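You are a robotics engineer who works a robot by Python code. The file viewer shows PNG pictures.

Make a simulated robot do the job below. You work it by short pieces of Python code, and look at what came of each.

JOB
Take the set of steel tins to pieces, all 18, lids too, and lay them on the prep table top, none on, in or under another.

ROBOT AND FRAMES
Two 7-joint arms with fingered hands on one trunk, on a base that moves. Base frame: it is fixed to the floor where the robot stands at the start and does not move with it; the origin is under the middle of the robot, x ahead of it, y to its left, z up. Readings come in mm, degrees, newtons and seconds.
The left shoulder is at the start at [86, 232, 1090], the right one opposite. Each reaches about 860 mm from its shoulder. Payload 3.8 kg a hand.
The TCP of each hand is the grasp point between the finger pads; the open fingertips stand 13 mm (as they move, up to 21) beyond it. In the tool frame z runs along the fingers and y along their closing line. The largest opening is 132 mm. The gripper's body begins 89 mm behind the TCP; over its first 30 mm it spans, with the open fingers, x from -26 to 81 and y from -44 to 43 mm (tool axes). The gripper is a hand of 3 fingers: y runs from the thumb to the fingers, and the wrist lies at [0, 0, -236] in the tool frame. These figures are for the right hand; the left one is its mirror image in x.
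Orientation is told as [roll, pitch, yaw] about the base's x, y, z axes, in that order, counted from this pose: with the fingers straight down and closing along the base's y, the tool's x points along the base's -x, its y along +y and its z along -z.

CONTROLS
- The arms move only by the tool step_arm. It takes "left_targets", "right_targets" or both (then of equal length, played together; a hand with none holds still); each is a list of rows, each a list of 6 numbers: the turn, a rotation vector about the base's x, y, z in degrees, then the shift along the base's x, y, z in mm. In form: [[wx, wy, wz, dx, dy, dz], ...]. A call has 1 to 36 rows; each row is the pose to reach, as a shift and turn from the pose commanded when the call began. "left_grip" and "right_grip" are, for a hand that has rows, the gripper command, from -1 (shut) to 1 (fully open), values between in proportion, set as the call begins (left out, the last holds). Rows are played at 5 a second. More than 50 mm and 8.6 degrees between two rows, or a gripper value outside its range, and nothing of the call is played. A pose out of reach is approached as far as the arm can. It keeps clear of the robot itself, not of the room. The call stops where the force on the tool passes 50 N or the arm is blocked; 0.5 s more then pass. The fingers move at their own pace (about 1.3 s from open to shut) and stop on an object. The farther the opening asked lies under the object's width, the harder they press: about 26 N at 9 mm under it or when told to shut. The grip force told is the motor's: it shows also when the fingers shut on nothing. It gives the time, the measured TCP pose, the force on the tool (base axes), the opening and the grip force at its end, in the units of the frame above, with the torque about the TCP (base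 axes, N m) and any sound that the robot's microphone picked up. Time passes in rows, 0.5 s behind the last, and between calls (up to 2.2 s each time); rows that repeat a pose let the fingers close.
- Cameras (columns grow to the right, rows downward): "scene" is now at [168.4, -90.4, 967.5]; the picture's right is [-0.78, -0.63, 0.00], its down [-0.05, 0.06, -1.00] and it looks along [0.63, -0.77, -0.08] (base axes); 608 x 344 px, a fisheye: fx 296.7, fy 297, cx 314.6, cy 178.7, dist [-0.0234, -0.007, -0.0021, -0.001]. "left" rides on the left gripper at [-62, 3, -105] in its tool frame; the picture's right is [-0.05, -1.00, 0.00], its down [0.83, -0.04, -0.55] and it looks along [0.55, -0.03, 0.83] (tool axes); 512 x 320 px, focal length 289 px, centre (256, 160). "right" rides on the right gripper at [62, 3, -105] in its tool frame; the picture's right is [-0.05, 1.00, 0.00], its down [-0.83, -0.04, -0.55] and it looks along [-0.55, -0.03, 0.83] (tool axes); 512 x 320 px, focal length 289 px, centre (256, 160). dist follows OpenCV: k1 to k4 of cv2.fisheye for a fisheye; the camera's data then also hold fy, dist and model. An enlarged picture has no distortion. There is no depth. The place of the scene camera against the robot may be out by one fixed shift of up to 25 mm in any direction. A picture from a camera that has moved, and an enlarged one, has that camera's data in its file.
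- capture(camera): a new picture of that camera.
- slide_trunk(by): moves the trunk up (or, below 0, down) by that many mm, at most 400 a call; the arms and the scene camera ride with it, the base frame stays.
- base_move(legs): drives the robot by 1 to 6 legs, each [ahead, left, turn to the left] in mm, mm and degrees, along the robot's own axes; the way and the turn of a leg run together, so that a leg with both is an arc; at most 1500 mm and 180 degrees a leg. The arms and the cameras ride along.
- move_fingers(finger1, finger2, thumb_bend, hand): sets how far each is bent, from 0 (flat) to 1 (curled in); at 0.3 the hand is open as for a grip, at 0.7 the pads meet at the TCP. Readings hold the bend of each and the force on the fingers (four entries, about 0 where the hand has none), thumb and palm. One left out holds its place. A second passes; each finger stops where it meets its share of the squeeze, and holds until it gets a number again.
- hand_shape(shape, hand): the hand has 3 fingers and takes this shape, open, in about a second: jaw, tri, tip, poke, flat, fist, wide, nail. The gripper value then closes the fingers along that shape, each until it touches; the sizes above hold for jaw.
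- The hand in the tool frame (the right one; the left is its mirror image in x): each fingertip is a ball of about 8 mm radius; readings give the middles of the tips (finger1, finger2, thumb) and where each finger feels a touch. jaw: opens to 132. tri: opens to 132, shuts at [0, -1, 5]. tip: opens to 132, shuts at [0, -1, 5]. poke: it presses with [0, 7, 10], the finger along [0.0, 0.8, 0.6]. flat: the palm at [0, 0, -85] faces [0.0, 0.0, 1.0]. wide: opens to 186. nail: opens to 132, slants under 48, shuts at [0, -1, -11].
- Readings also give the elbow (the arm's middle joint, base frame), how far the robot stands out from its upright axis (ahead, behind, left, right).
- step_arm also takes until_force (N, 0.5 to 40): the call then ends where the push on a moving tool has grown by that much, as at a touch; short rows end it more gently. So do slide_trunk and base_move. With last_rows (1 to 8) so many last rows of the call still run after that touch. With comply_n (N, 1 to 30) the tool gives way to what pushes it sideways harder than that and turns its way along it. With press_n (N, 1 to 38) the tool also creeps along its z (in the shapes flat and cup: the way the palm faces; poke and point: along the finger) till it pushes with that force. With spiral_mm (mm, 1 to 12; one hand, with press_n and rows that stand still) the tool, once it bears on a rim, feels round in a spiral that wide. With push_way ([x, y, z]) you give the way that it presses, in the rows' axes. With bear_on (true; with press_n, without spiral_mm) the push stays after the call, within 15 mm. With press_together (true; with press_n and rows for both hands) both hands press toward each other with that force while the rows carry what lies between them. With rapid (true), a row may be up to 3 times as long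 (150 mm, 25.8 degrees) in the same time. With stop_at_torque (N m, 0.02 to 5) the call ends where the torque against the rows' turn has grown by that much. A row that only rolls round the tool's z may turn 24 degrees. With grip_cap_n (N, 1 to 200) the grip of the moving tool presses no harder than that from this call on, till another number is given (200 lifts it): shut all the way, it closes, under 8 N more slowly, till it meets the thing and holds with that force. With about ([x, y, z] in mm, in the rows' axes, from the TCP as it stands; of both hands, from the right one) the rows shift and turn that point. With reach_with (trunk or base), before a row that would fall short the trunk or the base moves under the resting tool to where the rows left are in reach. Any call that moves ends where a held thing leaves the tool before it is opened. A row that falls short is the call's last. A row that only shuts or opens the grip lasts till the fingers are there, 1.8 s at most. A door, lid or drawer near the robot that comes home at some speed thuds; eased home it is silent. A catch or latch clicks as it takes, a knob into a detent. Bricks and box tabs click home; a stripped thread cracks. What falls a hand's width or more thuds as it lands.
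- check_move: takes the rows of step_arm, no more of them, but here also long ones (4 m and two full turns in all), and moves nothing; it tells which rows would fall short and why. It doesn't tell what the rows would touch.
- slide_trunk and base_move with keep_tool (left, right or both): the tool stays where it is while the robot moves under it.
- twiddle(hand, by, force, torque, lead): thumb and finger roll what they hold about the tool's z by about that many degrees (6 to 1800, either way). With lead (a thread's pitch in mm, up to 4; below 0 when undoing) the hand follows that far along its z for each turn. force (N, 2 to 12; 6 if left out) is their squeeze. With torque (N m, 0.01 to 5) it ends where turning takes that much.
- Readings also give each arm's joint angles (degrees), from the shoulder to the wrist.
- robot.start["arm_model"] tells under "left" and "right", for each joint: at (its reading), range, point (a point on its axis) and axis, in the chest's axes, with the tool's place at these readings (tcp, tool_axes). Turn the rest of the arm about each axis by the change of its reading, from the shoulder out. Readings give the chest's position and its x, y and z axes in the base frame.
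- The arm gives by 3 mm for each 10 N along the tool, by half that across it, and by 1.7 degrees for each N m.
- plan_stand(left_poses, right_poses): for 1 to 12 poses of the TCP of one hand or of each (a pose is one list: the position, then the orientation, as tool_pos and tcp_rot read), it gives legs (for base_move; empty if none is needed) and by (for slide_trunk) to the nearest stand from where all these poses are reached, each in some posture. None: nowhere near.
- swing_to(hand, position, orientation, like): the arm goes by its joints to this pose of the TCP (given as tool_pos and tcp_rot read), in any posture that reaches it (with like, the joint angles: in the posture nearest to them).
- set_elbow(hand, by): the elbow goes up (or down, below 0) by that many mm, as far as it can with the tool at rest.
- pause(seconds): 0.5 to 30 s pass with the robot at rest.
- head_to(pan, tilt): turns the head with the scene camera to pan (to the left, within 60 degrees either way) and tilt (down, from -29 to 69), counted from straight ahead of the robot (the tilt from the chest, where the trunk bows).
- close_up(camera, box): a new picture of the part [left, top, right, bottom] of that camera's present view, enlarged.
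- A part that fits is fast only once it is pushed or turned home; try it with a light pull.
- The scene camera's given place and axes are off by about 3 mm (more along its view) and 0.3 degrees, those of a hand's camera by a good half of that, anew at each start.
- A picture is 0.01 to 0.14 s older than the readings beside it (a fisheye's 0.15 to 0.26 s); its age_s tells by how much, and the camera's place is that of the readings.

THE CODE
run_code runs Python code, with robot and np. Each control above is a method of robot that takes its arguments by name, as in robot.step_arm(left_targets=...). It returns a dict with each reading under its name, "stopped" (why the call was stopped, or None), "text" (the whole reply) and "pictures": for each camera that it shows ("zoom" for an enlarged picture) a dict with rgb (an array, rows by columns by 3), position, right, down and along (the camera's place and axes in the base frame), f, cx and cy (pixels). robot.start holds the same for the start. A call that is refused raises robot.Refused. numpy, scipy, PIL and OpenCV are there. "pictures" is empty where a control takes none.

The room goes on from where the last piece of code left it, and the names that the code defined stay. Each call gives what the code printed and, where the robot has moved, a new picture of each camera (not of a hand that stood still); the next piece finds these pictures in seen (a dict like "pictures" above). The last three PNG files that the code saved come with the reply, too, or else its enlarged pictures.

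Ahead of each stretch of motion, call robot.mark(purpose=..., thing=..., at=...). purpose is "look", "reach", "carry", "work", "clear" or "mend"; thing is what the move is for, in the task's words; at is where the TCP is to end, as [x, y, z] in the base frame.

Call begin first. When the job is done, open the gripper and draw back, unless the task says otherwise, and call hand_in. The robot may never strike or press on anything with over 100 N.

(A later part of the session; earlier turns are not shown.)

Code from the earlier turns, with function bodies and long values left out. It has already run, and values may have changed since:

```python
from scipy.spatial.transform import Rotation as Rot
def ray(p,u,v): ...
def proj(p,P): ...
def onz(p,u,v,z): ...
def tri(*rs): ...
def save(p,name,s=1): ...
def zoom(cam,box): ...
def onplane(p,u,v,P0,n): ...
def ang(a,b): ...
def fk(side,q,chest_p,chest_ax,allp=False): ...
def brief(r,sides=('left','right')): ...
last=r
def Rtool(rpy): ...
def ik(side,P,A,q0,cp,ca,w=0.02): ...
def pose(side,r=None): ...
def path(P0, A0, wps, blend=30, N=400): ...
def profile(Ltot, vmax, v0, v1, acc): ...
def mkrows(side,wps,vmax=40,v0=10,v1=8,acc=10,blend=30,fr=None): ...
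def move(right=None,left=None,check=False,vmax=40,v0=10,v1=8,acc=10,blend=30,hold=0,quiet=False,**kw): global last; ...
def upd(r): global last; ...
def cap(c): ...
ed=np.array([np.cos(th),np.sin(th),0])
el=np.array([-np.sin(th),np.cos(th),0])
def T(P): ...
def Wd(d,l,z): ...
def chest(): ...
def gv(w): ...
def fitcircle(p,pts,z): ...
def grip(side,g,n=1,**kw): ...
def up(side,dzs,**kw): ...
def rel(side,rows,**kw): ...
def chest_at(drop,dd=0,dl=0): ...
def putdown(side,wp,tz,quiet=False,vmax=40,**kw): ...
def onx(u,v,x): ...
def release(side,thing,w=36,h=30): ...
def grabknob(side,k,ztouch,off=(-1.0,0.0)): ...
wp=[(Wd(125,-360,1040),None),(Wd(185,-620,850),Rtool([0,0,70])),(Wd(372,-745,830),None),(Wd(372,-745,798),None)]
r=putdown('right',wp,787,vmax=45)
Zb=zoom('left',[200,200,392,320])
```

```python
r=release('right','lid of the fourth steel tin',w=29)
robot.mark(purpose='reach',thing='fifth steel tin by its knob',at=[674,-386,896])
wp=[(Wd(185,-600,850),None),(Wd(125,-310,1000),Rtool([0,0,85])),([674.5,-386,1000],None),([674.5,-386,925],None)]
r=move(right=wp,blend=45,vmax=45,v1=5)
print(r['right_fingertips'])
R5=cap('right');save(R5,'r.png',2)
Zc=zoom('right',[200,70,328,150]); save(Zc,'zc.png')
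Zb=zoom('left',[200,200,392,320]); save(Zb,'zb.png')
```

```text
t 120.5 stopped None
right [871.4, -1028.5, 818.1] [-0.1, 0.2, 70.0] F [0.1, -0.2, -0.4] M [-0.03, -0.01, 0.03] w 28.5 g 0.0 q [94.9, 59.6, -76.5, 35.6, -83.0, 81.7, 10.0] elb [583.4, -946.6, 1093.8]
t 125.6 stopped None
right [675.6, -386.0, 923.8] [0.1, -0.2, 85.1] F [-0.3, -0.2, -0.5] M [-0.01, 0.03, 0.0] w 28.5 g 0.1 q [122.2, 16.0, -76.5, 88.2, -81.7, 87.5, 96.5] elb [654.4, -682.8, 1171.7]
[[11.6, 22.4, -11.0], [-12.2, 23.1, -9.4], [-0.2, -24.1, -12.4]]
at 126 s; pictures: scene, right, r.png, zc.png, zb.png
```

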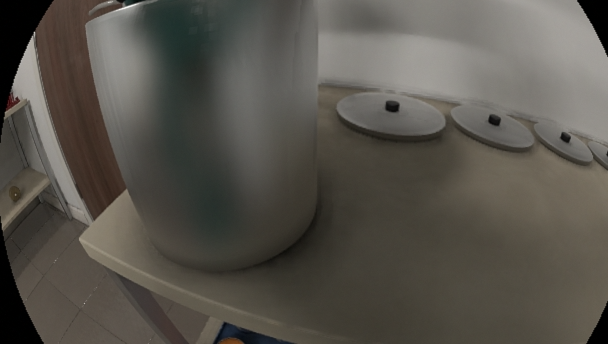

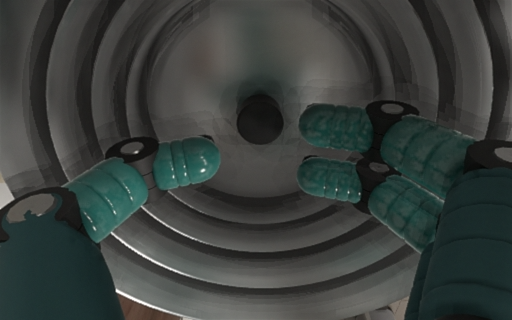

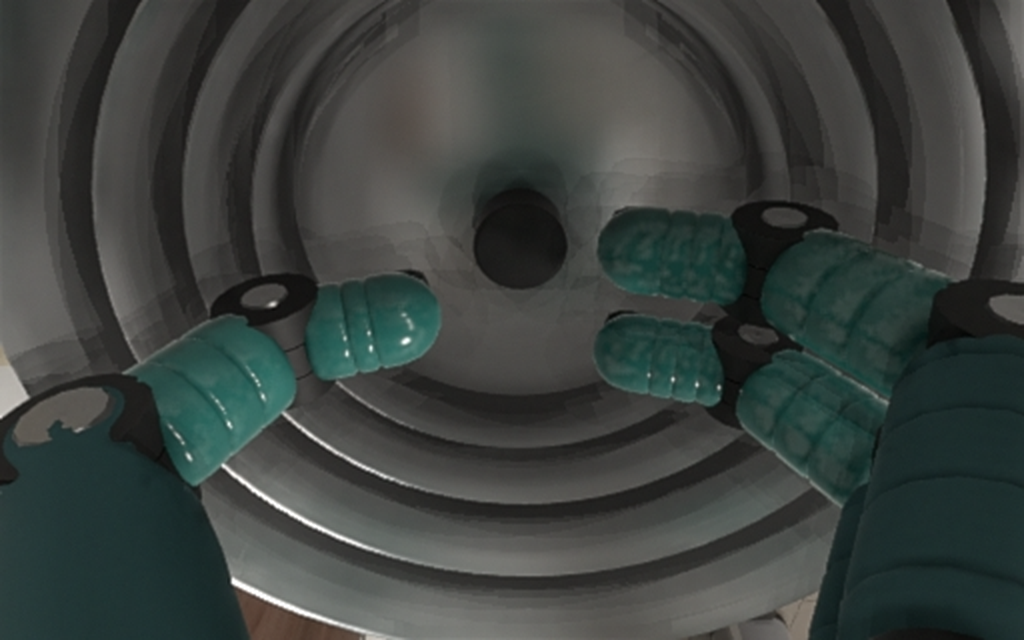

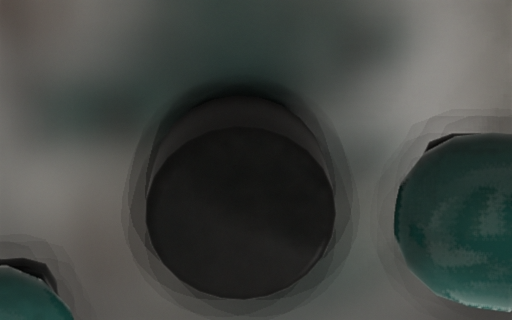

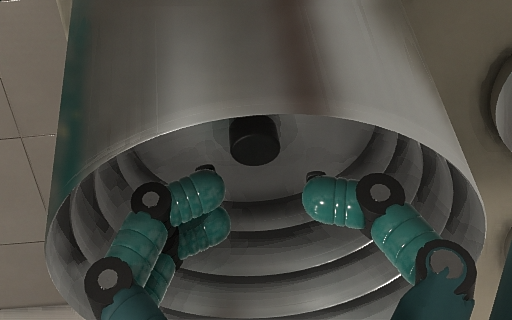

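```python
k=onz(Zc,240,212,909); print(k,tri(ray(Zc,240,212),ray(Zb,255,149)),R5['position'])
h=lambda L:[(a/2,b/2) for a,b in L]
print('rim4',fitcircle(R5,h([(252,200),(500,448),(370,415),(790,180),(330,5)]),913))
print('rim3',fitcircle(R5,h([(184,200),(520,504),(878,200),(320,440),(700,460),(235,20)]),929))
print('rim2',fitcircle(R5,h([(93,180),(530,577),(985,180),(280,505),(780,500)]),945))
print('lid5',fitcircle(R5,h([(298,185),(520,394),(748,170),(400,360)]),898))
r=grabknob('right',k,896,off=(0,0))
Zb=zoom('left',[200,200,392,320]); save(Zb,'zb.png')
```

```text
[ 674.6 -388.4  909. ] (array([ 675.2, -387.5,  907.1]), [0.559363707437459, 0.5593637074376039]) [ 668.2 -448.5 1030.4]
rim4 (array([ 675.6, -386.4]), np.float64(60.75936329559686), array([-1.8, -0.5,  1.3, -0.2,  1.2]))
rim3 (array([ 672.8, -389. ]), np.float64(67.08869486426406), array([-0.2,  0.5, -0.1, -0.3, -0.1,  0.3]))
rim2 (array([ 672.7, -388.4]), np.float64(73.85336785642339), array([-0.1,  1.3,  0.6, -0.4, -1.4]))
lid5 (array([ 673.8, -388.2]), np.float64(54.71668314797919), array([ 0. ,  0.1, -0. , -0.1]))
tg [ 674.6 -388.4  909. ]
t 128.0 stopped stopped in row 10 (right hand): the force on the tool changed by as much as was asked; the commanded pose now lies on the row's line, as far along as the tool got
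right [673.5, -388.9, 898.1] [0.1, -0.2, 85.1] F [0.6, -0.6, 0.5] M [0.01, 0.02, -0.01] w 28.4 g 0.0 q [119.8, 15.6, -78.6, 89.5, -84.1, 85.2, 97.4] elb [658.4, -687.5, 1154.1]
[[12.2, 21.9, -10.5], [-11.8, 22.8, -11.3], [-0.2, -24.1, -12.4]] [[12.9, 18.0, -3.0], [-10.5, 18.2, -3.3], None]
at 128 s; pictures: scene, right, zb.png
```

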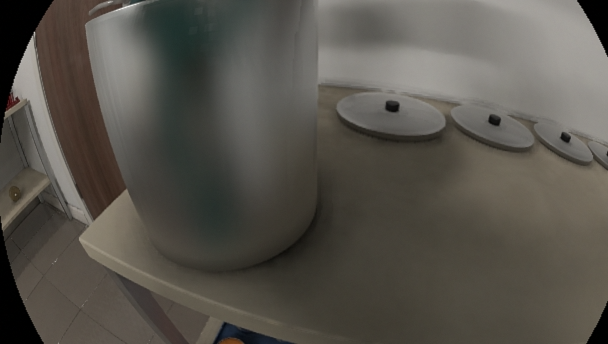

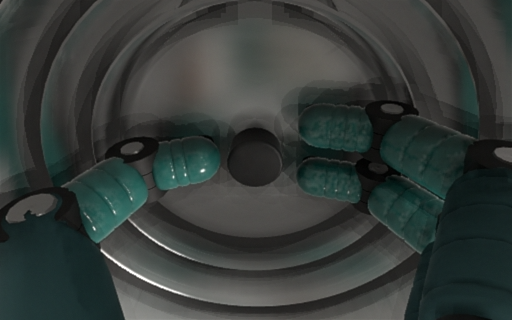

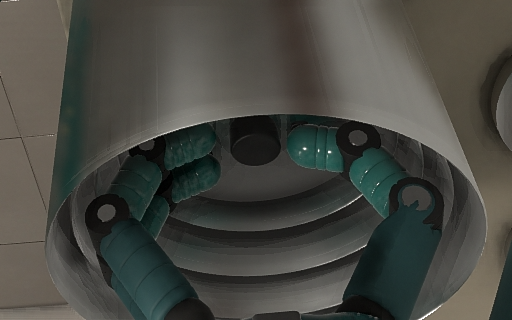

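```python
r=grip('right',-1,n=6,press_n=3)
robot.mark(purpose='carry',thing='fifth steel tin with the smaller ones inside',at=[674,-388,1092])
r=up('right',[1.5,3,4.5,6,7.5,9,9,9,9,9])
```

```text
t 129.8 stopped None
right [673.1, -388.5, 896.6] [0.3, -0.1, 85.1] F [-1.4, -1.5, 3.3] M [0.07, 0.19, -0.03] w 10.8 g 26.1 q [119.7, 15.5, -78.6, 89.3, -84.0, 85.2, 97.3] elb [653.2, -687.6, 1154.7]
[[11.8, 8.2, -10.6], [-11.0, 13.0, -11.0], [0.1, -17.8, -12.2]] [11.4, 16.4, 0.0, 0.0, 23.7, 0.0] [[6.8, 3.9, -6.2], [-8.1, 8.8, -4.6], [-1.2, -13.0, -12.1]]
t 131.9 stopped None
right [674.3, -387.7, 903.5] [0.2, 0.0, 85.1] F [-0.5, -0.4, -5.6] M [0.02, 0.08, -0.03] w 7.7 g 26.1 q [120.2, 15.7, -78.1, 89.3, -83.6, 85.7, 97.2] elb [657.5, -687.1, 1157.4]
[[11.5, 7.3, -9.5], [-13.0, 13.6, -9.7], [0.1, -17.2, -12.4]] [11.8, 13.8, 0.1, 0.0, 22.0, 0.0] [[7.0, 4.1, -5.3], [-8.0, 8.1, -5.3], [-0.5, -11.9, -10.3]]
at 132 s; pictures: scene, right
```

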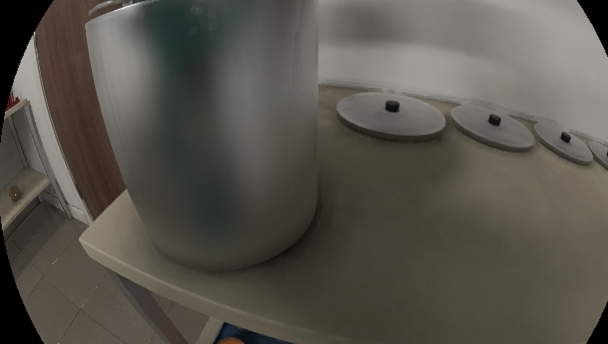

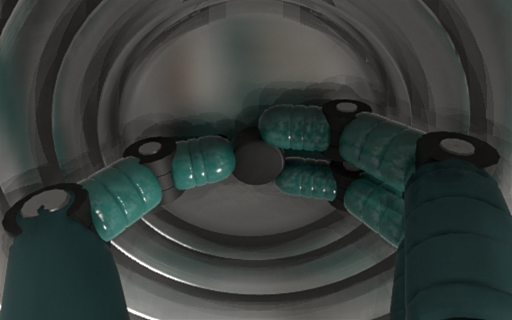

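```python
r=up('right',[42,48,50,50,50])
Zb=zoom('left',[200,200,392,320]); save(Zb,'zb.png')
```

```text
t 133.0 stopped None
right [672.7, -388.2, 955.5] [0.1, -0.1, 85.0] F [-0.3, 0.0, -5.4] M [0.02, 0.05, 0.01] w 7.6 g 25.7 q [124.5, 16.9, -74.2, 88.2, -79.2, 89.8, 96.5] elb [656.2, -685.0, 1183.6]
[[11.5, 7.3, -9.5], [-13.0, 13.6, -9.7], [0.1, -17.2, -12.4]] [12.6, 14.2, 0.0, 0.0, 22.4, 0.1] [[7.2, 4.0, -5.5], [-7.9, 8.5, -5.6], [-0.7, -11.7, -9.2]]
at 133 s; pictures: scene, right, zb.png
```

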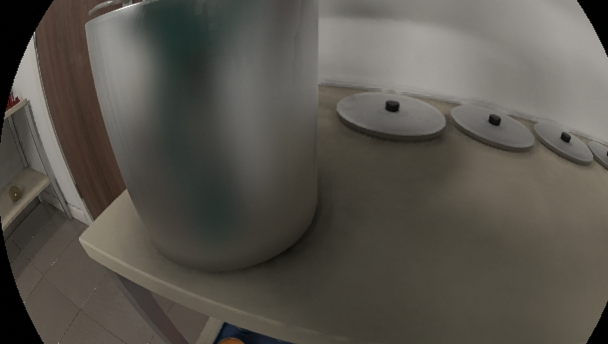

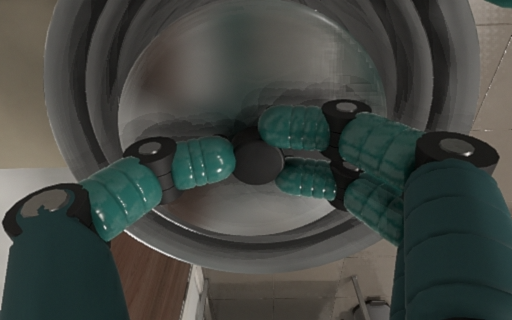

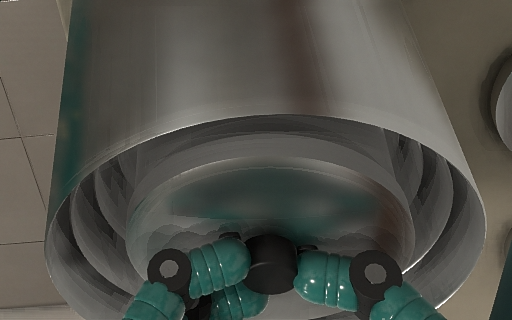

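```python
P,A=pose('right')
r=move(right=[([P[0]+0.5,P[1],1090],None)],vmax=12,v0=4,v1=3,acc=2.5)
print(r['right_fingertips'],r['right_finger forces'],r.get('right_touch'))
Zb=zoom('left',[150,180,400,320]); save(Zb,'zb.png')
```

```text
t 136.3 stopped None
right [673.5, -387.7, 1090.9] [0.1, -0.1, 85.0] F [0.4, 0.2, -6.4] M [0.0, 0.04, -0.01] w 7.5 g 25.3 q [136.2, 18.2, -65.8, 77.4, -69.3, 101.5, 91.6] elb [629.6, -676.2, 1254.1]
[[11.5, 7.3, -9.5], [-13.0, 13.6, -9.7], [0.5, -18.1, -12.5]] [14.1, 15.1, 0.0, 0.1, 22.3, 0.0] [[6.8, 3.2, -5.3], [-8.1, 8.1, -5.0], [-1.5, -12.5, -10.6]]
at 136 s; pictures: scene, right, zb.png
```

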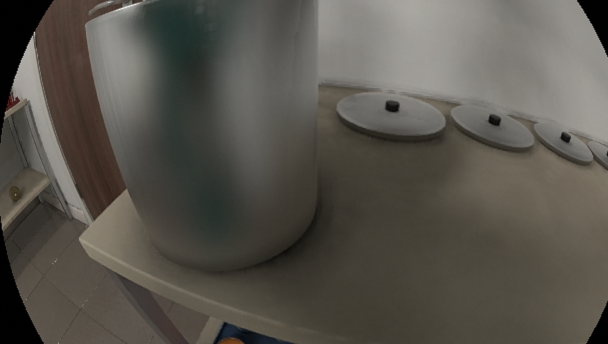

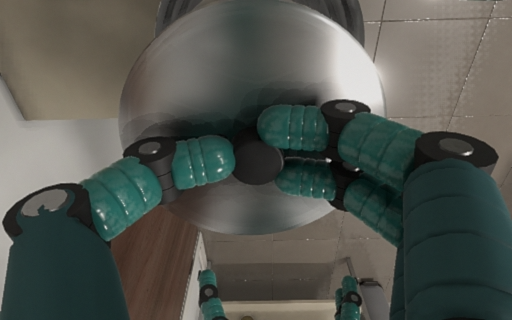

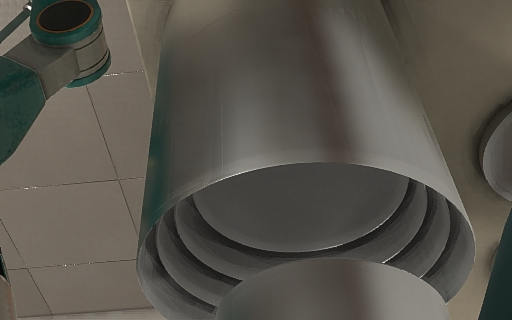

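```python
print('bottom',onplane(Zb,335,258,np.array([0,-388+51.5,0]),np.array([0,1.,0])))
robot.mark(purpose='carry',thing='fifth steel tin with the smaller ones inside',at=[float(x) for x in Wd(88,-862,893)])
wp=[(Wd(110,-320,1090),None),(Wd(115,-440,920),None),(Wd(88,-862,915),Rtool([0,0,70])),(Wd(88,-862,902),None)]
P0,A0=pose('right'); at,Lt=path(P0,A0,wp,60); print(Lt,len(profile(Lt,27,4,4,4)))
move(right=wp,vmax=27,v0=4,v1=4,acc=4,blend=60,check=True)
```

```text
bottom [ 690.5 -336.5  981.8]
832.4104747401957 37
Traceback (most recent call last):
  File "code52", line 6, in <module>
    move(right=wp,vmax=27,v0=4,v1=4,acc=4,blend=60,check=True)
    ~~~~^^^^^^^^^^^^^^^^^^^^^^^^^^^^^^^^^^^^^^^^^^^^^^^^^^^^^^
  File "code8", line 45, in move
    r=robot.check_move(**a); print(len(fr),r['text']); return r
Refused: the rows must be a list of 1 to 36 entries
at 136 s; pictures: none, as the robot has not moved
```

```python
c=move(right=wp,vmax=29,v0=4,v1=4,acc=4,blend=60,check=True)
if 'every row' in c['text']:
    r=move(right=wp,vmax=29,v0=4,v1=4,acc=4,blend=60)
    P,A=pose('right')
    r=move(right=[(P+[0,0,-18],None)],vmax=3,v0=3,v1=3,until_force=6)
    print(T(r['right_tool_pos']),r['right_finger forces'])
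```

```text
35 every row is in reach
right fingertips at the last pose, as now bent (base frame): [[565.0, -1120.0, 911.0], [568.0, -1096.0, 911.0], [593.0, -1118.0, 913.0]]
t 143.9 stopped None
right [574.8, -1112.0, 900.4] [0.3, 0.2, 70.3] F [0.3, -0.5, -5.5] M [0.02, 0.05, 0.0] w 7.0 g 25.7 q [84.1, 120.1, -81.8, 100.0, -70.4, 71.1, 11.1] elb [299.5, -1041.7, 1225.0]
t 145.7 stopped stopped in row 6 (right hand): the force on the tool changed by as much as was asked; the commanded pose now lies on the row's line, as far along as the tool got
right [575.4, -1113.1, 888.4] [0.3, 0.1, 70.3] F [0.7, 0.7, -3.4] M [0.04, 0.07, 0.0] w 7.3 g 25.9 q [82.8, 119.4, -82.6, 99.9, -70.6, 68.9, 11.1] elb [305.0, -1040.6, 1223.2]
[  87.8 -863.8  888.4] [11.5, 18.4, 0.0, 0.1, 26.1, 0.1]
at 146 s; pictures: scene, right
```

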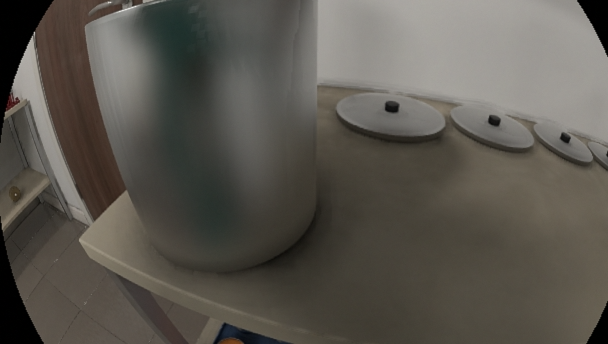

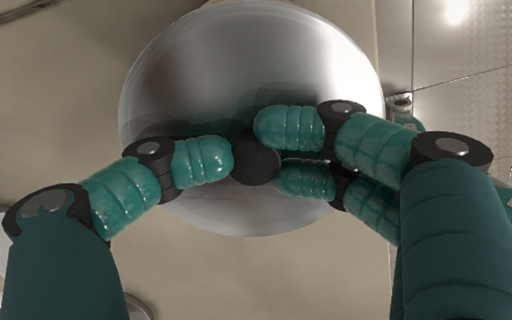

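```python
r=up('right',[-1.5,-1.5])
def sideA(al,be,roll=0):
    al,be=np.radians([al,be]); hd=ed*np.cos(al)-el*np.sin(al); z=hd*np.cos(be)-np.array([0,0,1.])*np.sin(be)
    y=ed*np.sin(al)+el*np.cos(al); x=np.cross(y,z); A=np.stack([x,y,z],1)
    return A@Rot.from_euler('z',roll,degrees=True).as_matrix()
def rpy(A): return Rot.from_matrix(A@np.diag([-1.,1,-1])).as_euler('xyz',degrees=True)
print(sideA(70,15).round(2), last['left_joint angles'])
cp,ca=chest()
for dl in (-300,-380,-450):
    print('shift',dl)
    for (d,l,z) in ((88,-864,835),(85,-750,825),(200,-780,815),(200,-600,806)):
        for al in (60,80):
            q,e=ik('left',Wd(d,l,z),sideA(al,18),np.array([70,30,-60,80,0,0,0.]),cp+el*dl,ca)
            pts=fk('left',q,cp+el*dl,ca,True)[2]; print((d,l,z),al,q.round(0),round(e,1),'elbow',T(pts[3]).round(0),'wrist',T(pts[5]).round(0))
```

```text
t 146.1 stopped None
right [575.8, -1111.6, 886.7] [0.3, 0.2, 70.2] F [0.0, -0.3, -2.8] M [0.04, 0.05, -0.01] w 7.3 g 26.0 q [82.8, 119.4, -82.6, 100.1, -70.6, 68.8, 11.2] elb [305.0, -1040.6, 1223.2]
[[11.9, 6.3, -11.2], [-13.0, 13.6, -9.7], [0.2, -18.0, -11.3]] [11.9, 18.2, 0.0, 0.1, 26.3, 0.1] [[6.8, 1.4, -6.2], [-6.9, 6.5, -4.5], [-1.2, -12.6, -9.7]]
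[[-0.1  1.   0.2]
 [ 0.2  0.2 -0.9]
 [-1.   0.  -0.3]] [69.5, 114.9, -31.1, 124.7, -63.0, 90.8, 28.8]
shift -300
(88, -864, 835) 60 [ 18. -20. -44. 104.   5. -46.  66.] 0.0 elbow [-230. -475.  811.] wrist [ -24. -669.  908.]
(88, -864, 835) 80 [ 44.  -1. -46. 101.  38. -46.  68.] 0.0 elbow [ -87. -395.  810.] wrist [  49. -643.  908.]
(85, -750, 825) 60 [ 15.  -2. -40. 122.  17. -50.  67.] 0.0 elbow [-237. -375.  784.] wrist [ -27. -555.  898.]
(85, -750, 825) 80 [ 41.  22. -47. 117.  48. -40.  72.] 0.0 elbow [ -77. -268.  818.] wrist [  46. -529.  898.]
(200, -780, 815) 60 [ 36.  -3. -31. 101.  27. -45.  68.] 0.0 elbow [-122. -392.  797.] wrist [  88. -585.  888.]
(200, -780, 815) 80 [ 57.  19. -47.  91.  71. -34.  55.] 0.0 elbow [   3. -307.  859.] wrist [ 161. -559.  888.]
(200, -600, 806) 60 [ 33.  35. -32. 116.  52. -32.  72.] 0.0 elbow [-113. -188.  836.] wrist [  88. -405.  879.]
(200, -600, 806) 80 [ 43.  39. -33. 103.  96. -41.  33.] 0.0 elbow [ -60. -178.  867.] wrist [ 161. -379.  879.]
shift -380
(88, -864, 835) 60 [ 16.  -9. -41. 118.  13. -51.  66.] 0.0 elbow [-235. -492.  790.] wrist [ -24. -669.  908.]
(88, -864, 835) 80 [ 42.  15. -46. 113.  44. -44.  72.] 0.0 elbow [ -76. -389.  811.] wrist [  49. -643.  908.]
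(85, -750, 825) 60 [ 15.  14. -35. 131.  27. -48.  71.] 0.0 elbow [-229. -364.  786.] wrist [ -27. -555.  898.]
(85, -750, 825) 80 [ 42.  41. -49. 124.  58. -30.  72.] 0.0 elbow [ -69. -255.  864.] wrist [  46. -529.  898.]
(200, -780, 815) 60 [ 34.  13. -31. 111.  36. -43.  71.] 0.0 elbow [-116. -386.  797.] wrist [  88. -585.  888.]
(200, -780, 815) 80 [ 54.  32. -45. 100.  82. -33.  49.] 0.0 elbow [ -10. -314.  871.] wrist [ 161. -559.  888.]
(200, -600, 806) 60 [ 36.  58. -41. 118.  69. -14.  70.] 0.0 elbow [ -99. -176.  924.] wrist [  88. -405.  879.]
(200, -600, 806) 80 [ 40.  52. -33. 103. 117. -41.  18.] 0.1 elbow [ -76. -199.  909.] wrist [ 161. -379.  879.]
shift -450
(88, -864, 835) 60 [ 17.   4. -37. 128.  21. -52.  70.] 0.0 elbow [-227. -489.  782.] wrist [ -24. -669.  908.]
(88, -864, 835) 80 [ 42.  30. -47. 121.  52. -38.  74.] 0.0 elbow [ -68. -377.  836.] wrist [  49. -643.  908.]
(85, -750, 825) 60 [ 14.  30. -30. 136.  37. -41.  74.] 0.0 elbow [-225. -347.  815.] wrist [ -27. -555.  898.]
(85, -750, 825) 80 [ 49.  61. -60. 128.  73. -12.  65.] 0.0 elbow [ -53. -251.  951.] wrist [  46. -529.  898.]
(200, -780, 815) 60 [ 33.  28. -31. 116.  46. -38.  73.] 0.0 elbow [-113. -374.  819.] wrist [  88. -585.  888.]
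(200, -780, 815) 80 [ 47.  39. -38. 104.  92. -38.  39.] 0.0 elbow [ -41. -338.  873.] wrist [ 161. -559.  888.]
(200, -600, 806) 60 [ 21.  52. -18. 115.  97. -30.  36.] 0.0 elbow [-167. -249.  895.] wrist [  88. -405.  879.]
(200, -600, 806) 80 [  87.   75. -107.  100.   28.   38.  125.] 0.0 elbow [   7. -243. 1097.] wrist [ 161. -379.  879.]
at 146 s; pictures: scene
```

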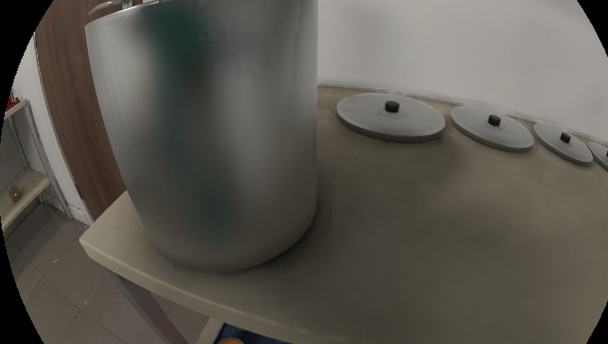

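```python
robot.mark(purpose='reach',thing='fifth steel tin (left hand to hold it)',at=[float(x) for x in Wd(88,-863,835)])
r=upd(robot.slide_trunk(by=75,keep_tool='right')); brief(r)
if not r['stopped']:
    r=upd(robot.base_move(legs=[[0,-380,0]],keep_tool='right')); brief(r); print(r['robot x, y, heading'],r['chest position'],r['right_finger forces'])
print(T(last['left_tool_pos']),T(last['right_tool_pos']),T(last['left_elbow']),T(last['right_elbow']))
```

```text
t 147.9 stopped None
left [680.6, -169.2, 1085.9] [-0.1, 0.3, 73.3] F [0.3, -0.4, 0.3] M [0.02, -0.02, -0.02] w 132.0 g 0.0 q [56.0, 91.4, -25.2, 115.7, -74.4, 105.6, 33.0] elb [473.8, 27.2, 1236.1]
right [576.2, -1111.8, 886.4] [0.6, 0.2, 70.2] F [1.3, -0.8, -1.3] M [0.02, 0.1, -0.02] w 7.3 g 25.8 q [71.7, 101.1, -92.5, 89.5, -73.4, 62.0, 12.5] elb [318.3, -1052.5, 1257.1]
t 155.9 stopped None
left [636.9, -543.3, 1087.9] [-0.3, 0.1, 73.4] F [-1.2, -0.3, 0.2] M [0.02, -0.01, 0.02] w 132.0 g 0.1 q [56.1, 91.6, -25.1, 115.8, -74.4, 105.6, 33.0] elb [430.5, -345.4, 1238.1]
right [577.2, -1109.6, 887.3] [0.3, 0.0, 70.4] F [0.2, -0.5, -3.3] M [0.07, 0.12, 0.05] w 7.1 g 26.1 q [84.7, 68.2, -87.5, 124.7, -95.4, 72.3, 88.0] elb [447.8, -1360.2, 1218.8]
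[250.7, -873.4, -6.6] [230.8, -870.3, 1182.8] [9.6, 19.4, 0.0, 0.1, 23.5, 0.0]
[  82.4 -290.7 1087.9] [  89.2 -860.1  887.3] [-145.7 -118.2 1238.1] [  -10.1 -1124.1  1218.8]
at 156 s; pictures: scene, left
```

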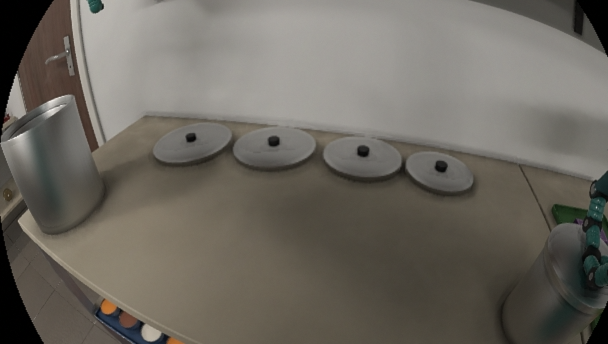

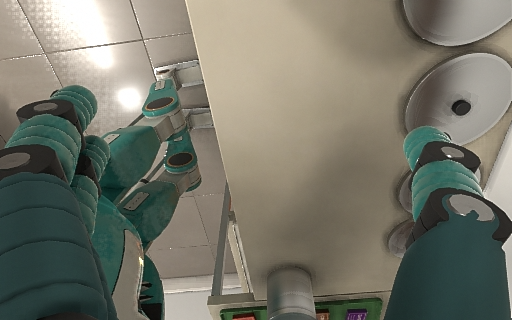

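```python
def simpath(side,wp,blend=40,n=30,show=5):
    P0,A0=pose(side); at,Lt=path(P0,A0,wp,blend); q=np.array(last[side+'_joint angles']); c=chest()
    for i in range(1,n+1):
        p,a=at(Lt*i/n); q,e=ik(side,p,a,q,*c,w=0.05); pts=fk(side,q,*c,True)[2]
        if i%show==0: print(T(p).round(0),q.round(0),round(e,1),'wrist',T(pts[5]).round(0),'elbow',T(pts[3]).round(0))
    return q
P,A=pose('right'); Rr=cap('right')
c5=fitcircle(Rr,[(119,135),(385,135),(252,237),(250,2),(170,215),(160,30)],P[2]+3); print('lid5',c5,T([*c5[0],0]))
C5=np.array([*c5[0],0.])
Ag=sideA(72,22); G=C5+[0,0,832]; pre=G-Ag[:,2]*95
q0=np.array(last['left_joint angles'])
qa,e=ik('left',pre,Ag,np.array([50,50,-50,110,-130,45,-110.]),*chest()); print(qa,e,T(fk('left',qa,*chest(),True)[2][3]))
qb,e=ik('left',pre,Ag,np.array([50,50,-50,110,50,-45,70.]),*chest()); print(qb,e)
Am=fk('left',(q0+qa)/2,*chest())[1]; print(Am.round(2),rpy(Am))
wp=[(Wd(100,-520,1000),Am),(pre,Ag)]
simpath('left',wp)
move(left=wp,check=True,vmax=45)
```

```text
lid5 (array([  580.4, -1109.2]), np.float64(53.94967179776768), array([-0.5,  0.3, -0.6, -0.4,  0.8,  0.3])) [  92.3 -859.3    0. ]
[  26.2   28.   -52.3  118.4 -140.2   36.4  -97.4] 0.006212515346400934 [-130.3 -301.1  907.5]
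[ 26.2  28.  -52.3 118.4  39.8 -36.4  82.6] 0.006210405984291331
[[-1.   0.1  0.1]
 [ 0.   0.9 -0.4]
 [-0.2 -0.4 -0.9]] [-24.9  -9.7  -0.9]
[  88. -368. 1058.] [ 53.  86. -23. 127. -79.  96.  20.] 0.0 wrist [  57. -343. 1291.] elbow [-126. -122. 1207.]
[  94. -446. 1028.] [ 52.  76. -25. 133. -87.  88.   4.] 0.0 wrist [  47. -386. 1252.] elbow [ -94. -138. 1163.]
[  99. -525.  997.] [ 52.  65. -31. 134. -96.  81. -15.] 0.0 wrist [  50. -428. 1207.] elbow [ -62. -167. 1114.]
[  88. -608.  954.] [  45.   55.  -42.  140. -124.   69.  -27.] 0.0 wrist [   7. -474. 1131.] elbow [ -62. -195. 1049.]
[  76. -692.  911.] [  39.   45.  -55.  135. -147.   51.  -47.] 0.0 wrist [ -12. -518. 1044.] elbow [ -75. -230.  990.]
[  65. -776.  868.] [  41.   37.  -68.  119. -158.   27.  -66.] 0.0 wrist [  -3. -567.  956.] elbow [ -63. -274.  964.]
25 every row is in reach
left fingertips at the last pose, as now bent (base frame): [[638.0, -1018.0, 877.0], [636.0, -1009.0, 855.0], [491.0, -1042.0, 866.0]]
at 156 s; pictures: scene
```

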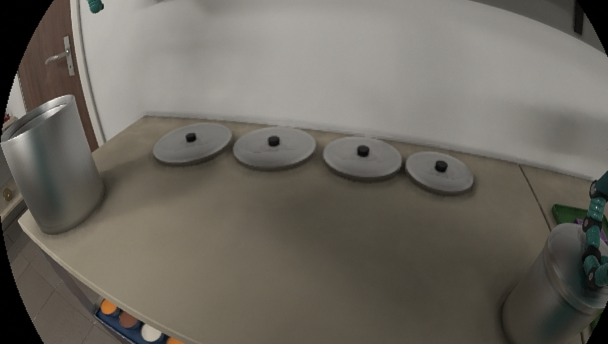

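```python
robot.mark(purpose='reach',thing='fifth steel tin (left hand to hold it)',at=[float(x) for x in G])
wp=[(Wd(125,-520,1000),Am),(pre,Ag)]
r=move(left=wp,vmax=45,blend=60)
print(T(r['left_elbow']))
Lc=cap('left'); save(Lc,'l.png',2)
```

```text
t 161.2 stopped None
left [563.7, -1024.5, 866.8] [-0.2, -67.9, -78.4] F [0.5, 0.3, -0.6] M [-0.04, -0.02, 0.03] w 132.0 g 0.0 q [36.0, 33.8, -62.9, 118.3, -150.4, 29.6, -77.9] elb [471.1, -514.8, 945.4]
[ -85.6 -281.7  945.4]
at 161 s; pictures: scene, left, l.png
```

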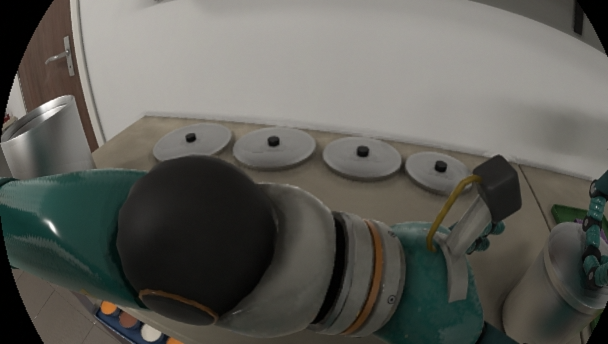

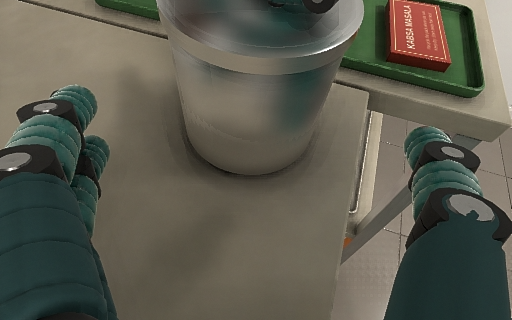

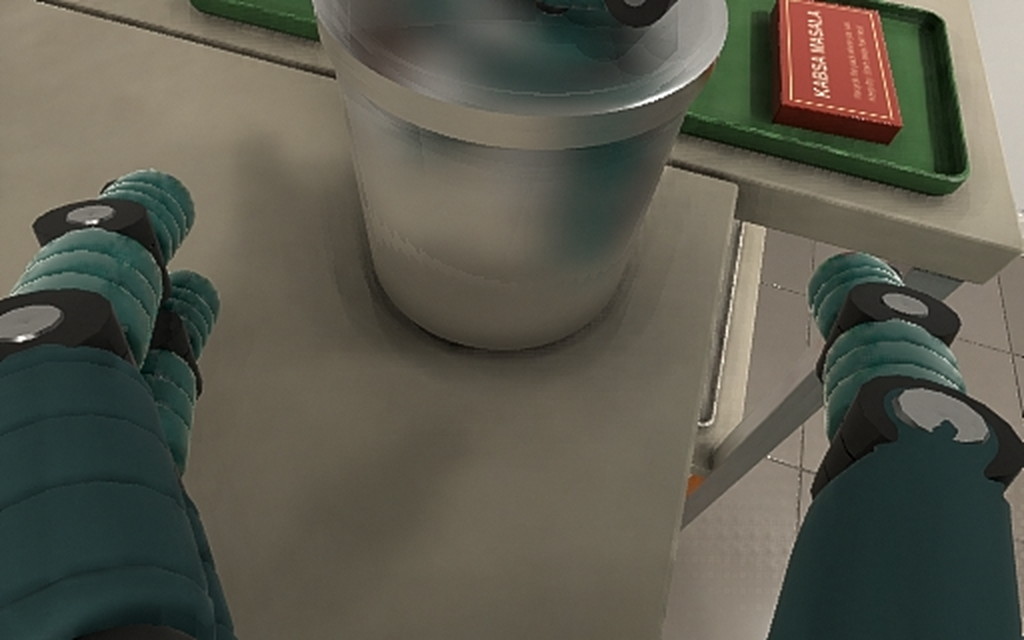

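```python
print('lid',fitcircle(Lc,h([(314,10),(540,112),(727,20),(400,85),(670,85)]),890),'base',fitcircle(Lc,h([(375,280),(500,350),(620,295),(430,335),(570,337)]),779), C5)
G=C5+[0,0,832]-Ag[:,2]*4
c=move(left=[(G,Ag)],check=True)
if 'every row' in c['text']:
    r=move(left=[(G,Ag)],vmax=25,v1=5,acc=8)
    r=grip('left',-1,n=2,grip_cap_n=15); brief(r,('right',))
```

```text
lid (array([  580.4, -1105.2]), np.float64(52.80512760389789), array([-0. ,  0.2,  0.1, -0. , -0.2])) base (array([  584.6, -1116.5]), np.float64(56.21686914806515), array([-0.1, -0.3,  0.1,  0.4, -0. ])) [  580.4 -1109.2     0. ]
6 every row is in reach
left fingertips at the last pose, as now bent (base frame): [[654.0, -1099.0, 844.0], [652.0, -1090.0, 821.0], [507.0, -1122.0, 833.0]]
t 162.7 stopped None
left [579.0, -1104.8, 835.5] [-0.3, -67.9, -78.3] F [0.3, 0.3, -0.4] M [0.04, -0.01, 0.01] w 132.0 g 0.0 q [38.6, 19.1, -63.9, 100.9, -150.1, 27.2, -83.1] elb [477.0, -596.6, 923.8]
t 165.0 stopped None
left [579.1, -1104.4, 835.7] [-0.2, -67.8, -78.3] F [-0.3, -0.6, 0.2] M [0.01, -0.03, 0.02] w 103.1 g 15.1 q [38.5, 19.1, -63.8, 101.0, -150.2, 27.3, -83.0] elb [477.0, -596.6, 923.8]
[[-10.7, 59.1, 5.1], [11.1, 58.5, 5.9], [0.0, -56.0, 4.5]] [5.9, 5.8, 0.0, 0.1, 12.2, 0.0] [[-10.5, 53.1, 4.9], [12.2, 53.0, 5.8], [-0.5, -50.6, 2.9]]
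t 165.0 stopped None
right [577.3, -1109.6, 888.7] [0.3, 0.2, 70.4] F [-0.3, -0.3, -3.7] M [0.04, 0.11, 0.0] w 6.8 g 25.9 q [84.6, 68.1, -87.6, 124.6, -95.3, 72.3, 87.9] elb [446.7, -1360.8, 1217.3]
at 165 s; pictures: scene, left
```

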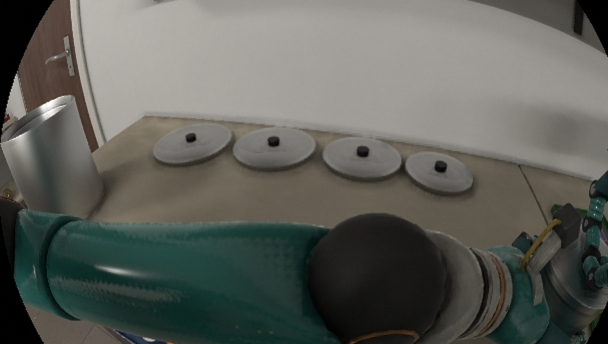

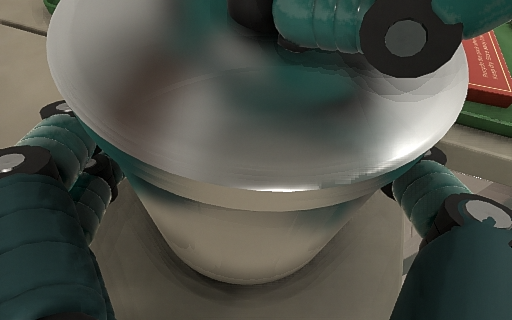

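```python
P,A=pose('right')
robot.mark(purpose='work',thing='lid of the fifth steel tin',at=[float(x) for x in P+[0,0,15]])
z0=P[2]
for i in range(9):
    r=up('right',[1,2,2] if i else [1.5,3,3]); print('   left F',r['left_contact_force'],r['left_tool_pos'])
    if 'heard' in r['text'] or r['stopped']: break
```

```text
t 165.7 stopped None
right [577.1, -1110.7, 890.3] [0.3, 0.2, 70.4] F [0.6, 0.8, -7.8] M [-0.05, 0.09, -0.02] w 6.2 g 25.8 q [84.8, 68.2, -87.4, 124.7, -95.1, 72.5, 87.9] elb [447.8, -1361.4, 1221.7]
[[12.6, 6.0, -9.6], [-11.7, 12.4, -10.2], [-0.6, -18.8, -11.8]] [9.2, 17.8, 0.0, 0.0, 21.3, 0.1] [[7.4, 2.8, -6.7], [-7.1, 8.3, -4.5], [-0.4, -11.8, -10.5]]
   left F [-0.5, -0.9, 3.5] [579.9, -1104.9, 836.1]
SOUND ['heard: pop']
t 166.7 stopped None
right [577.2, -1110.0, 893.5] [0.3, 0.2, 70.3] F [-0.4, 0.7, -0.5] M [-0.03, -0.02, 0.0] w 6.3 g 25.8 q [85.1, 68.5, -87.2, 125.0, -94.8, 72.7, 87.9] elb [446.0, -1361.3, 1220.8]
[[12.6, 6.0, -9.6], [-11.7, 12.4, -10.2], [-0.6, -18.8, -11.8]] [9.9, 18.8, 0.1, 0.0, 23.9, 0.1] [[7.4, 2.4, -7.6], [-6.9, 8.2, -5.3], [-1.7, -11.1, -8.2]]
   left F [0.6, -0.1, 0.7] [578.4, -1103.4, 835.3]
at 167 s; pictures: scene, right
```

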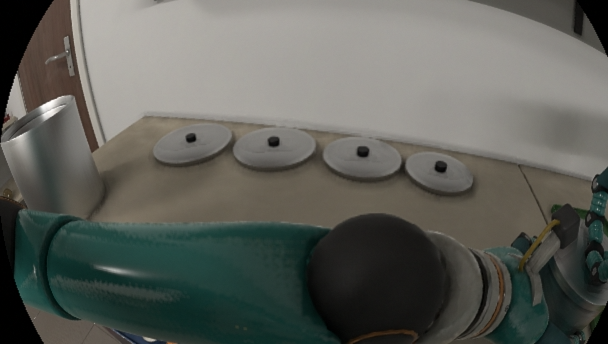

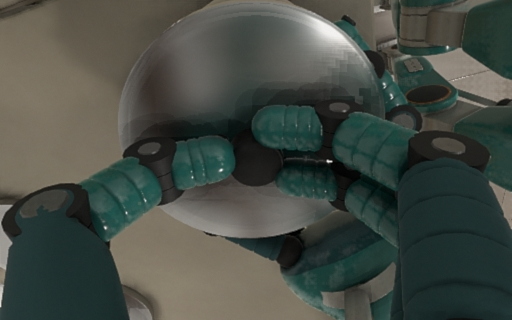

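```python
P,A=pose('right')
robot.mark(purpose='carry',thing='lid of the fifth steel tin',at=[float(x) for x in Wd(342,-872,788)])
wp=[(P+[0,0,24],None),(Wd(210,-868,912),None),(Wd(265,-872,835),None),(Wd(342,-872,822),None),(Wd(342,-872,798),None)]
c=move(right=wp,check=True,blend=25)
if 'every row' in c['text']:
    r=move(right=wp,vmax=30,v0=6,acc=7,v1=5,blend=25)
    P,A=pose('right')
    r=move(right=[([P[0],P[1],777],None)],vmax=4,v0=4,v1=4,until_force=2.5); print(T(r['right_tool_pos']))
Lc=cap('left'); save(Lc,'l.png',2)
```

```text
12 every row is in reach
right fingertips at the last pose, as now bent (base frame): [[817.0, -1160.0, 807.0], [818.0, -1135.0, 807.0], [843.0, -1156.0, 809.0]]
t 170.2 stopped None
right [826.5, -1150.2, 797.8] [0.3, 0.2, 70.3] F [-0.1, -0.1, -0.9] M [-0.03, 0.02, 0.0] w 6.3 g 26.5 q [81.1, 31.1, -84.4, 38.9, -85.1, 72.1, 36.5] elb [547.5, -1205.9, 1124.4]
t 171.7 stopped stopped in row 5 (right hand): the force on the tool changed by as much as was asked; the commanded pose now lies on the row's line, as far along as the tool got
right [826.0, -1152.2, 789.9] [0.4, 0.3, 70.3] F [-0.1, 0.4, -0.3] M [0.02, 0.0, -0.01] w 6.8 g 26.0 q [80.6, 30.1, -84.4, 37.0, -85.1, 71.7, 35.5] elb [547.3, -1199.9, 1123.6]
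[ 341.2 -873.4  789.9]
at 172 s; pictures: scene, right, l.png
```

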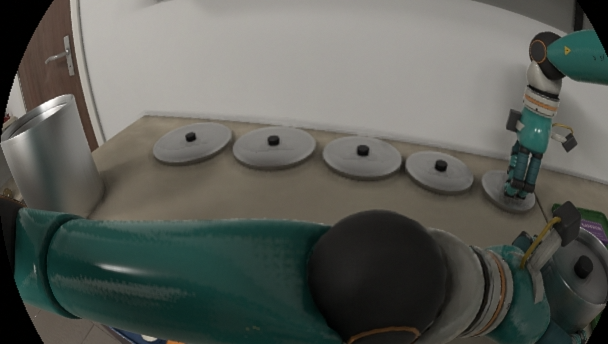

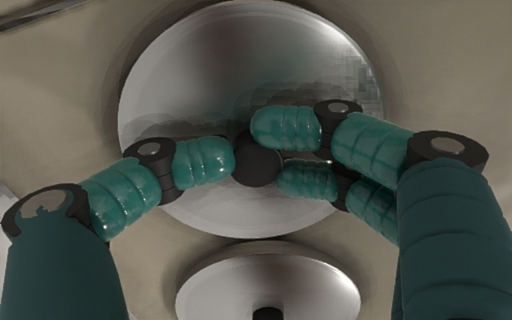

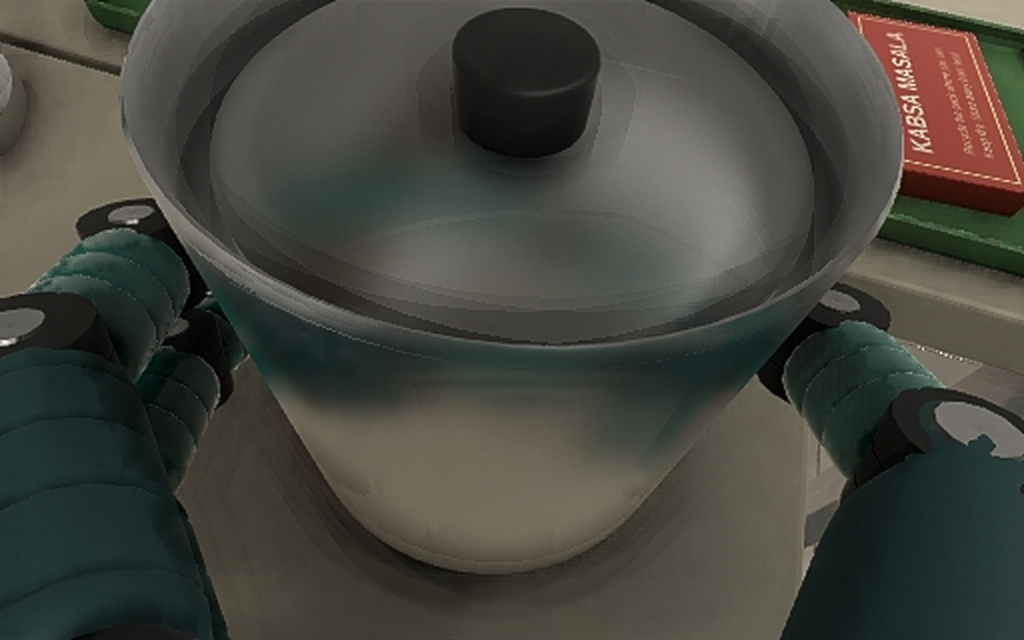

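```python
for z in (888,890): print('rim5',z,fitcircle(Lc,h([(122,110),(550,346),(903,110),(300,308),(780,298),(830,5)]),z))
for z in (872,874,876): print('lid6',z,fitcircle(Lc,h([(211,160),(815,190),(330,5),(680,5),(560,343)]),z),onz(Lc,263,26,z+11.5))
r=release('right','lid of the fifth steel tin',w=34,h=32)
r=upd(robot.hand_shape(shape='tip',hand='right')); print(r['right_fingertips'],r['right_bend'])
robot.mark(purpose='clear',thing='fifth steel tin (left hand lets go)',at=[float(x) for x in Wd(45,-650,875)])
r=grip('left',1,n=1)
```

```text
rim5 888 (array([  581.8, -1103.2]), np.float64(48.22255656820679), array([-0.1, -0.5,  0.7,  0.6, -0.3, -0.4]))
rim5 890 (array([  581.2, -1099.8]), np.float64(45.94253025292016), array([-0.1, -0.5,  0.7,  0.5, -0.3, -0.4]))
lid6 872 (array([  581.8, -1111. ]), np.float64(46.28704764123685), array([ 1.6,  0.3, -1.4,  0.5, -1.1])) [  581.7 -1107.2   883.5]
lid6 874 (array([  581.4, -1108.2]), np.float64(44.699155783893836), array([ 1.6,  0.3, -1.3,  0.5, -1.1])) [  581.2 -1104.    885.5]
lid6 876 (array([  581. , -1105.4]), np.float64(43.11126392655615), array([ 1.5,  0.3, -1.3,  0.5, -1.1])) [  580.7 -1100.7   887.5]
t 174.7 stopped None
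right [826.9, -1149.3, 820.9] [0.2, 0.3, 70.4] F [-0.7, 0.1, 0.1] M [0.01, -0.05, 0.02] w 32.7 g 0.1 q [82.9, 33.4, -84.3, 42.9, -85.0, 73.7, 38.7] elb [546.9, -1213.3, 1139.1]
[[11.8, 70.8, 5.7], [-12.1, 71.2, 5.7], [-0.6, -72.9, 3.8]] [0.32, 0.32, 0.32]
t 177.0 stopped None
left [578.1, -1103.5, 835.6] [-0.9, -67.6, -77.7] F [0.3, 0.4, 0.2] M [-0.04, 0.03, 0.03] w 132.0 g 0.0 q [38.8, 19.2, -63.7, 101.2, -150.1, 27.6, -83.0] elb [476.9, -596.3, 920.9]
[[-12.1, 73.5, 5.3], [11.5, 74.0, 6.5], [0.6, -75.2, 5.1]] [0.0, 0.0, 0.0, 0.0, 0.0, 0.0] None
at 177 s; pictures: scene, right, left
```

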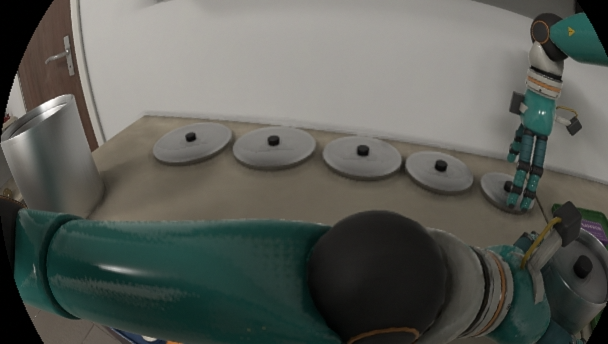

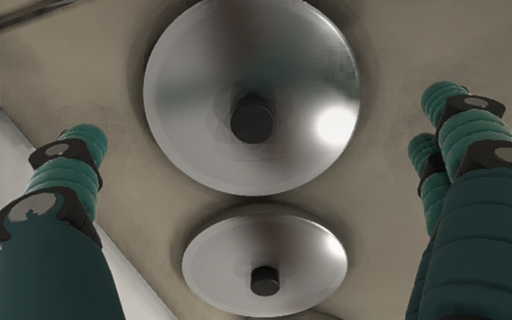

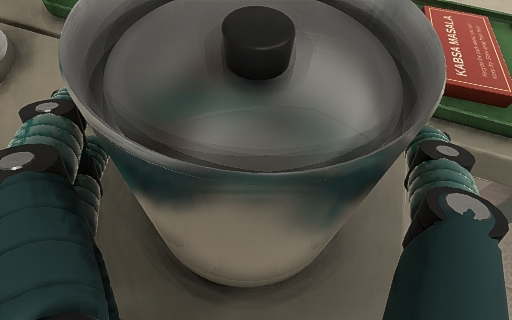

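```python
Ag=sideA(72,22)
T6=Wd(85,-743,779); G6=T6+[0,0,46]-Ag[:,2]*4; pre6=G6-Ag[:,2]*90
PL,AL=pose('left')
robot.mark(purpose='reach',thing='sixth steel tin by its knob',at=[581,-1109,890])
wr=[(Wd(240,-868,860),None),(Wd(170,-863,935),None),([581,-1109,935],None),([581,-1109,910],None)]
wl=[(PL-Ag[:,2]*80,Ag),(pre6,Ag)]
c=move(right=wr,left=wl,check=True)
if 'every row' in c['text']:
    r=move(right=wr,left=wl,right_grip=gv(32),left_grip=gv(120),vmax=35,v1=5)
    print(r['right_fingertips'],r['right_bend'],T(r['left_elbow']))
    R5=cap('right');save(R5,'r.png',2)
    Zs=zoom('scene',[480,120,608,300]); save(Zs,'zs.png')
```

```text
12 every row is in reach
left fingertips at the last pose, as now bent (base frame): [[645.0, -902.0, 868.0], [643.0, -894.0, 846.0], [498.0, -927.0, 857.0]]
right fingertips at the last pose, as now bent (base frame): [[507.0, -1098.0, 907.0], [515.0, -1075.0, 907.0], [652.0, -1136.0, 907.0]]
t 179.8 stopped None
right [580.9, -1110.4, 911.4] [0.3, 0.3, 70.3] F [-0.2, 0.4, 0.0] M [-0.02, -0.02, 0.0] w 32.4 g 0.0 q [86.2, 69.7, -84.6, 125.1, -92.2, 75.0, 86.9] elb [441.0, -1364.3, 1226.2]
left [569.3, -907.1, 858.4] [0.2, -67.9, -79.0] F [-0.2, -0.5, -0.5] M [0.02, 0.0, 0.02] w 119.5 g 0.1 q [33.7, 56.5, -64.8, 124.9, -136.8, 13.4, -87.2] elb [452.7, -408.9, 1012.7]
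[[11.9, 24.3, 5.0], [-12.4, 23.7, 5.4], [0.3, -24.9, 3.9]] [0.61, 0.61, 0.6] [-116.2 -178.7 1012.7]
at 180 s; pictures: scene, right, left, r.png, zs.png
```

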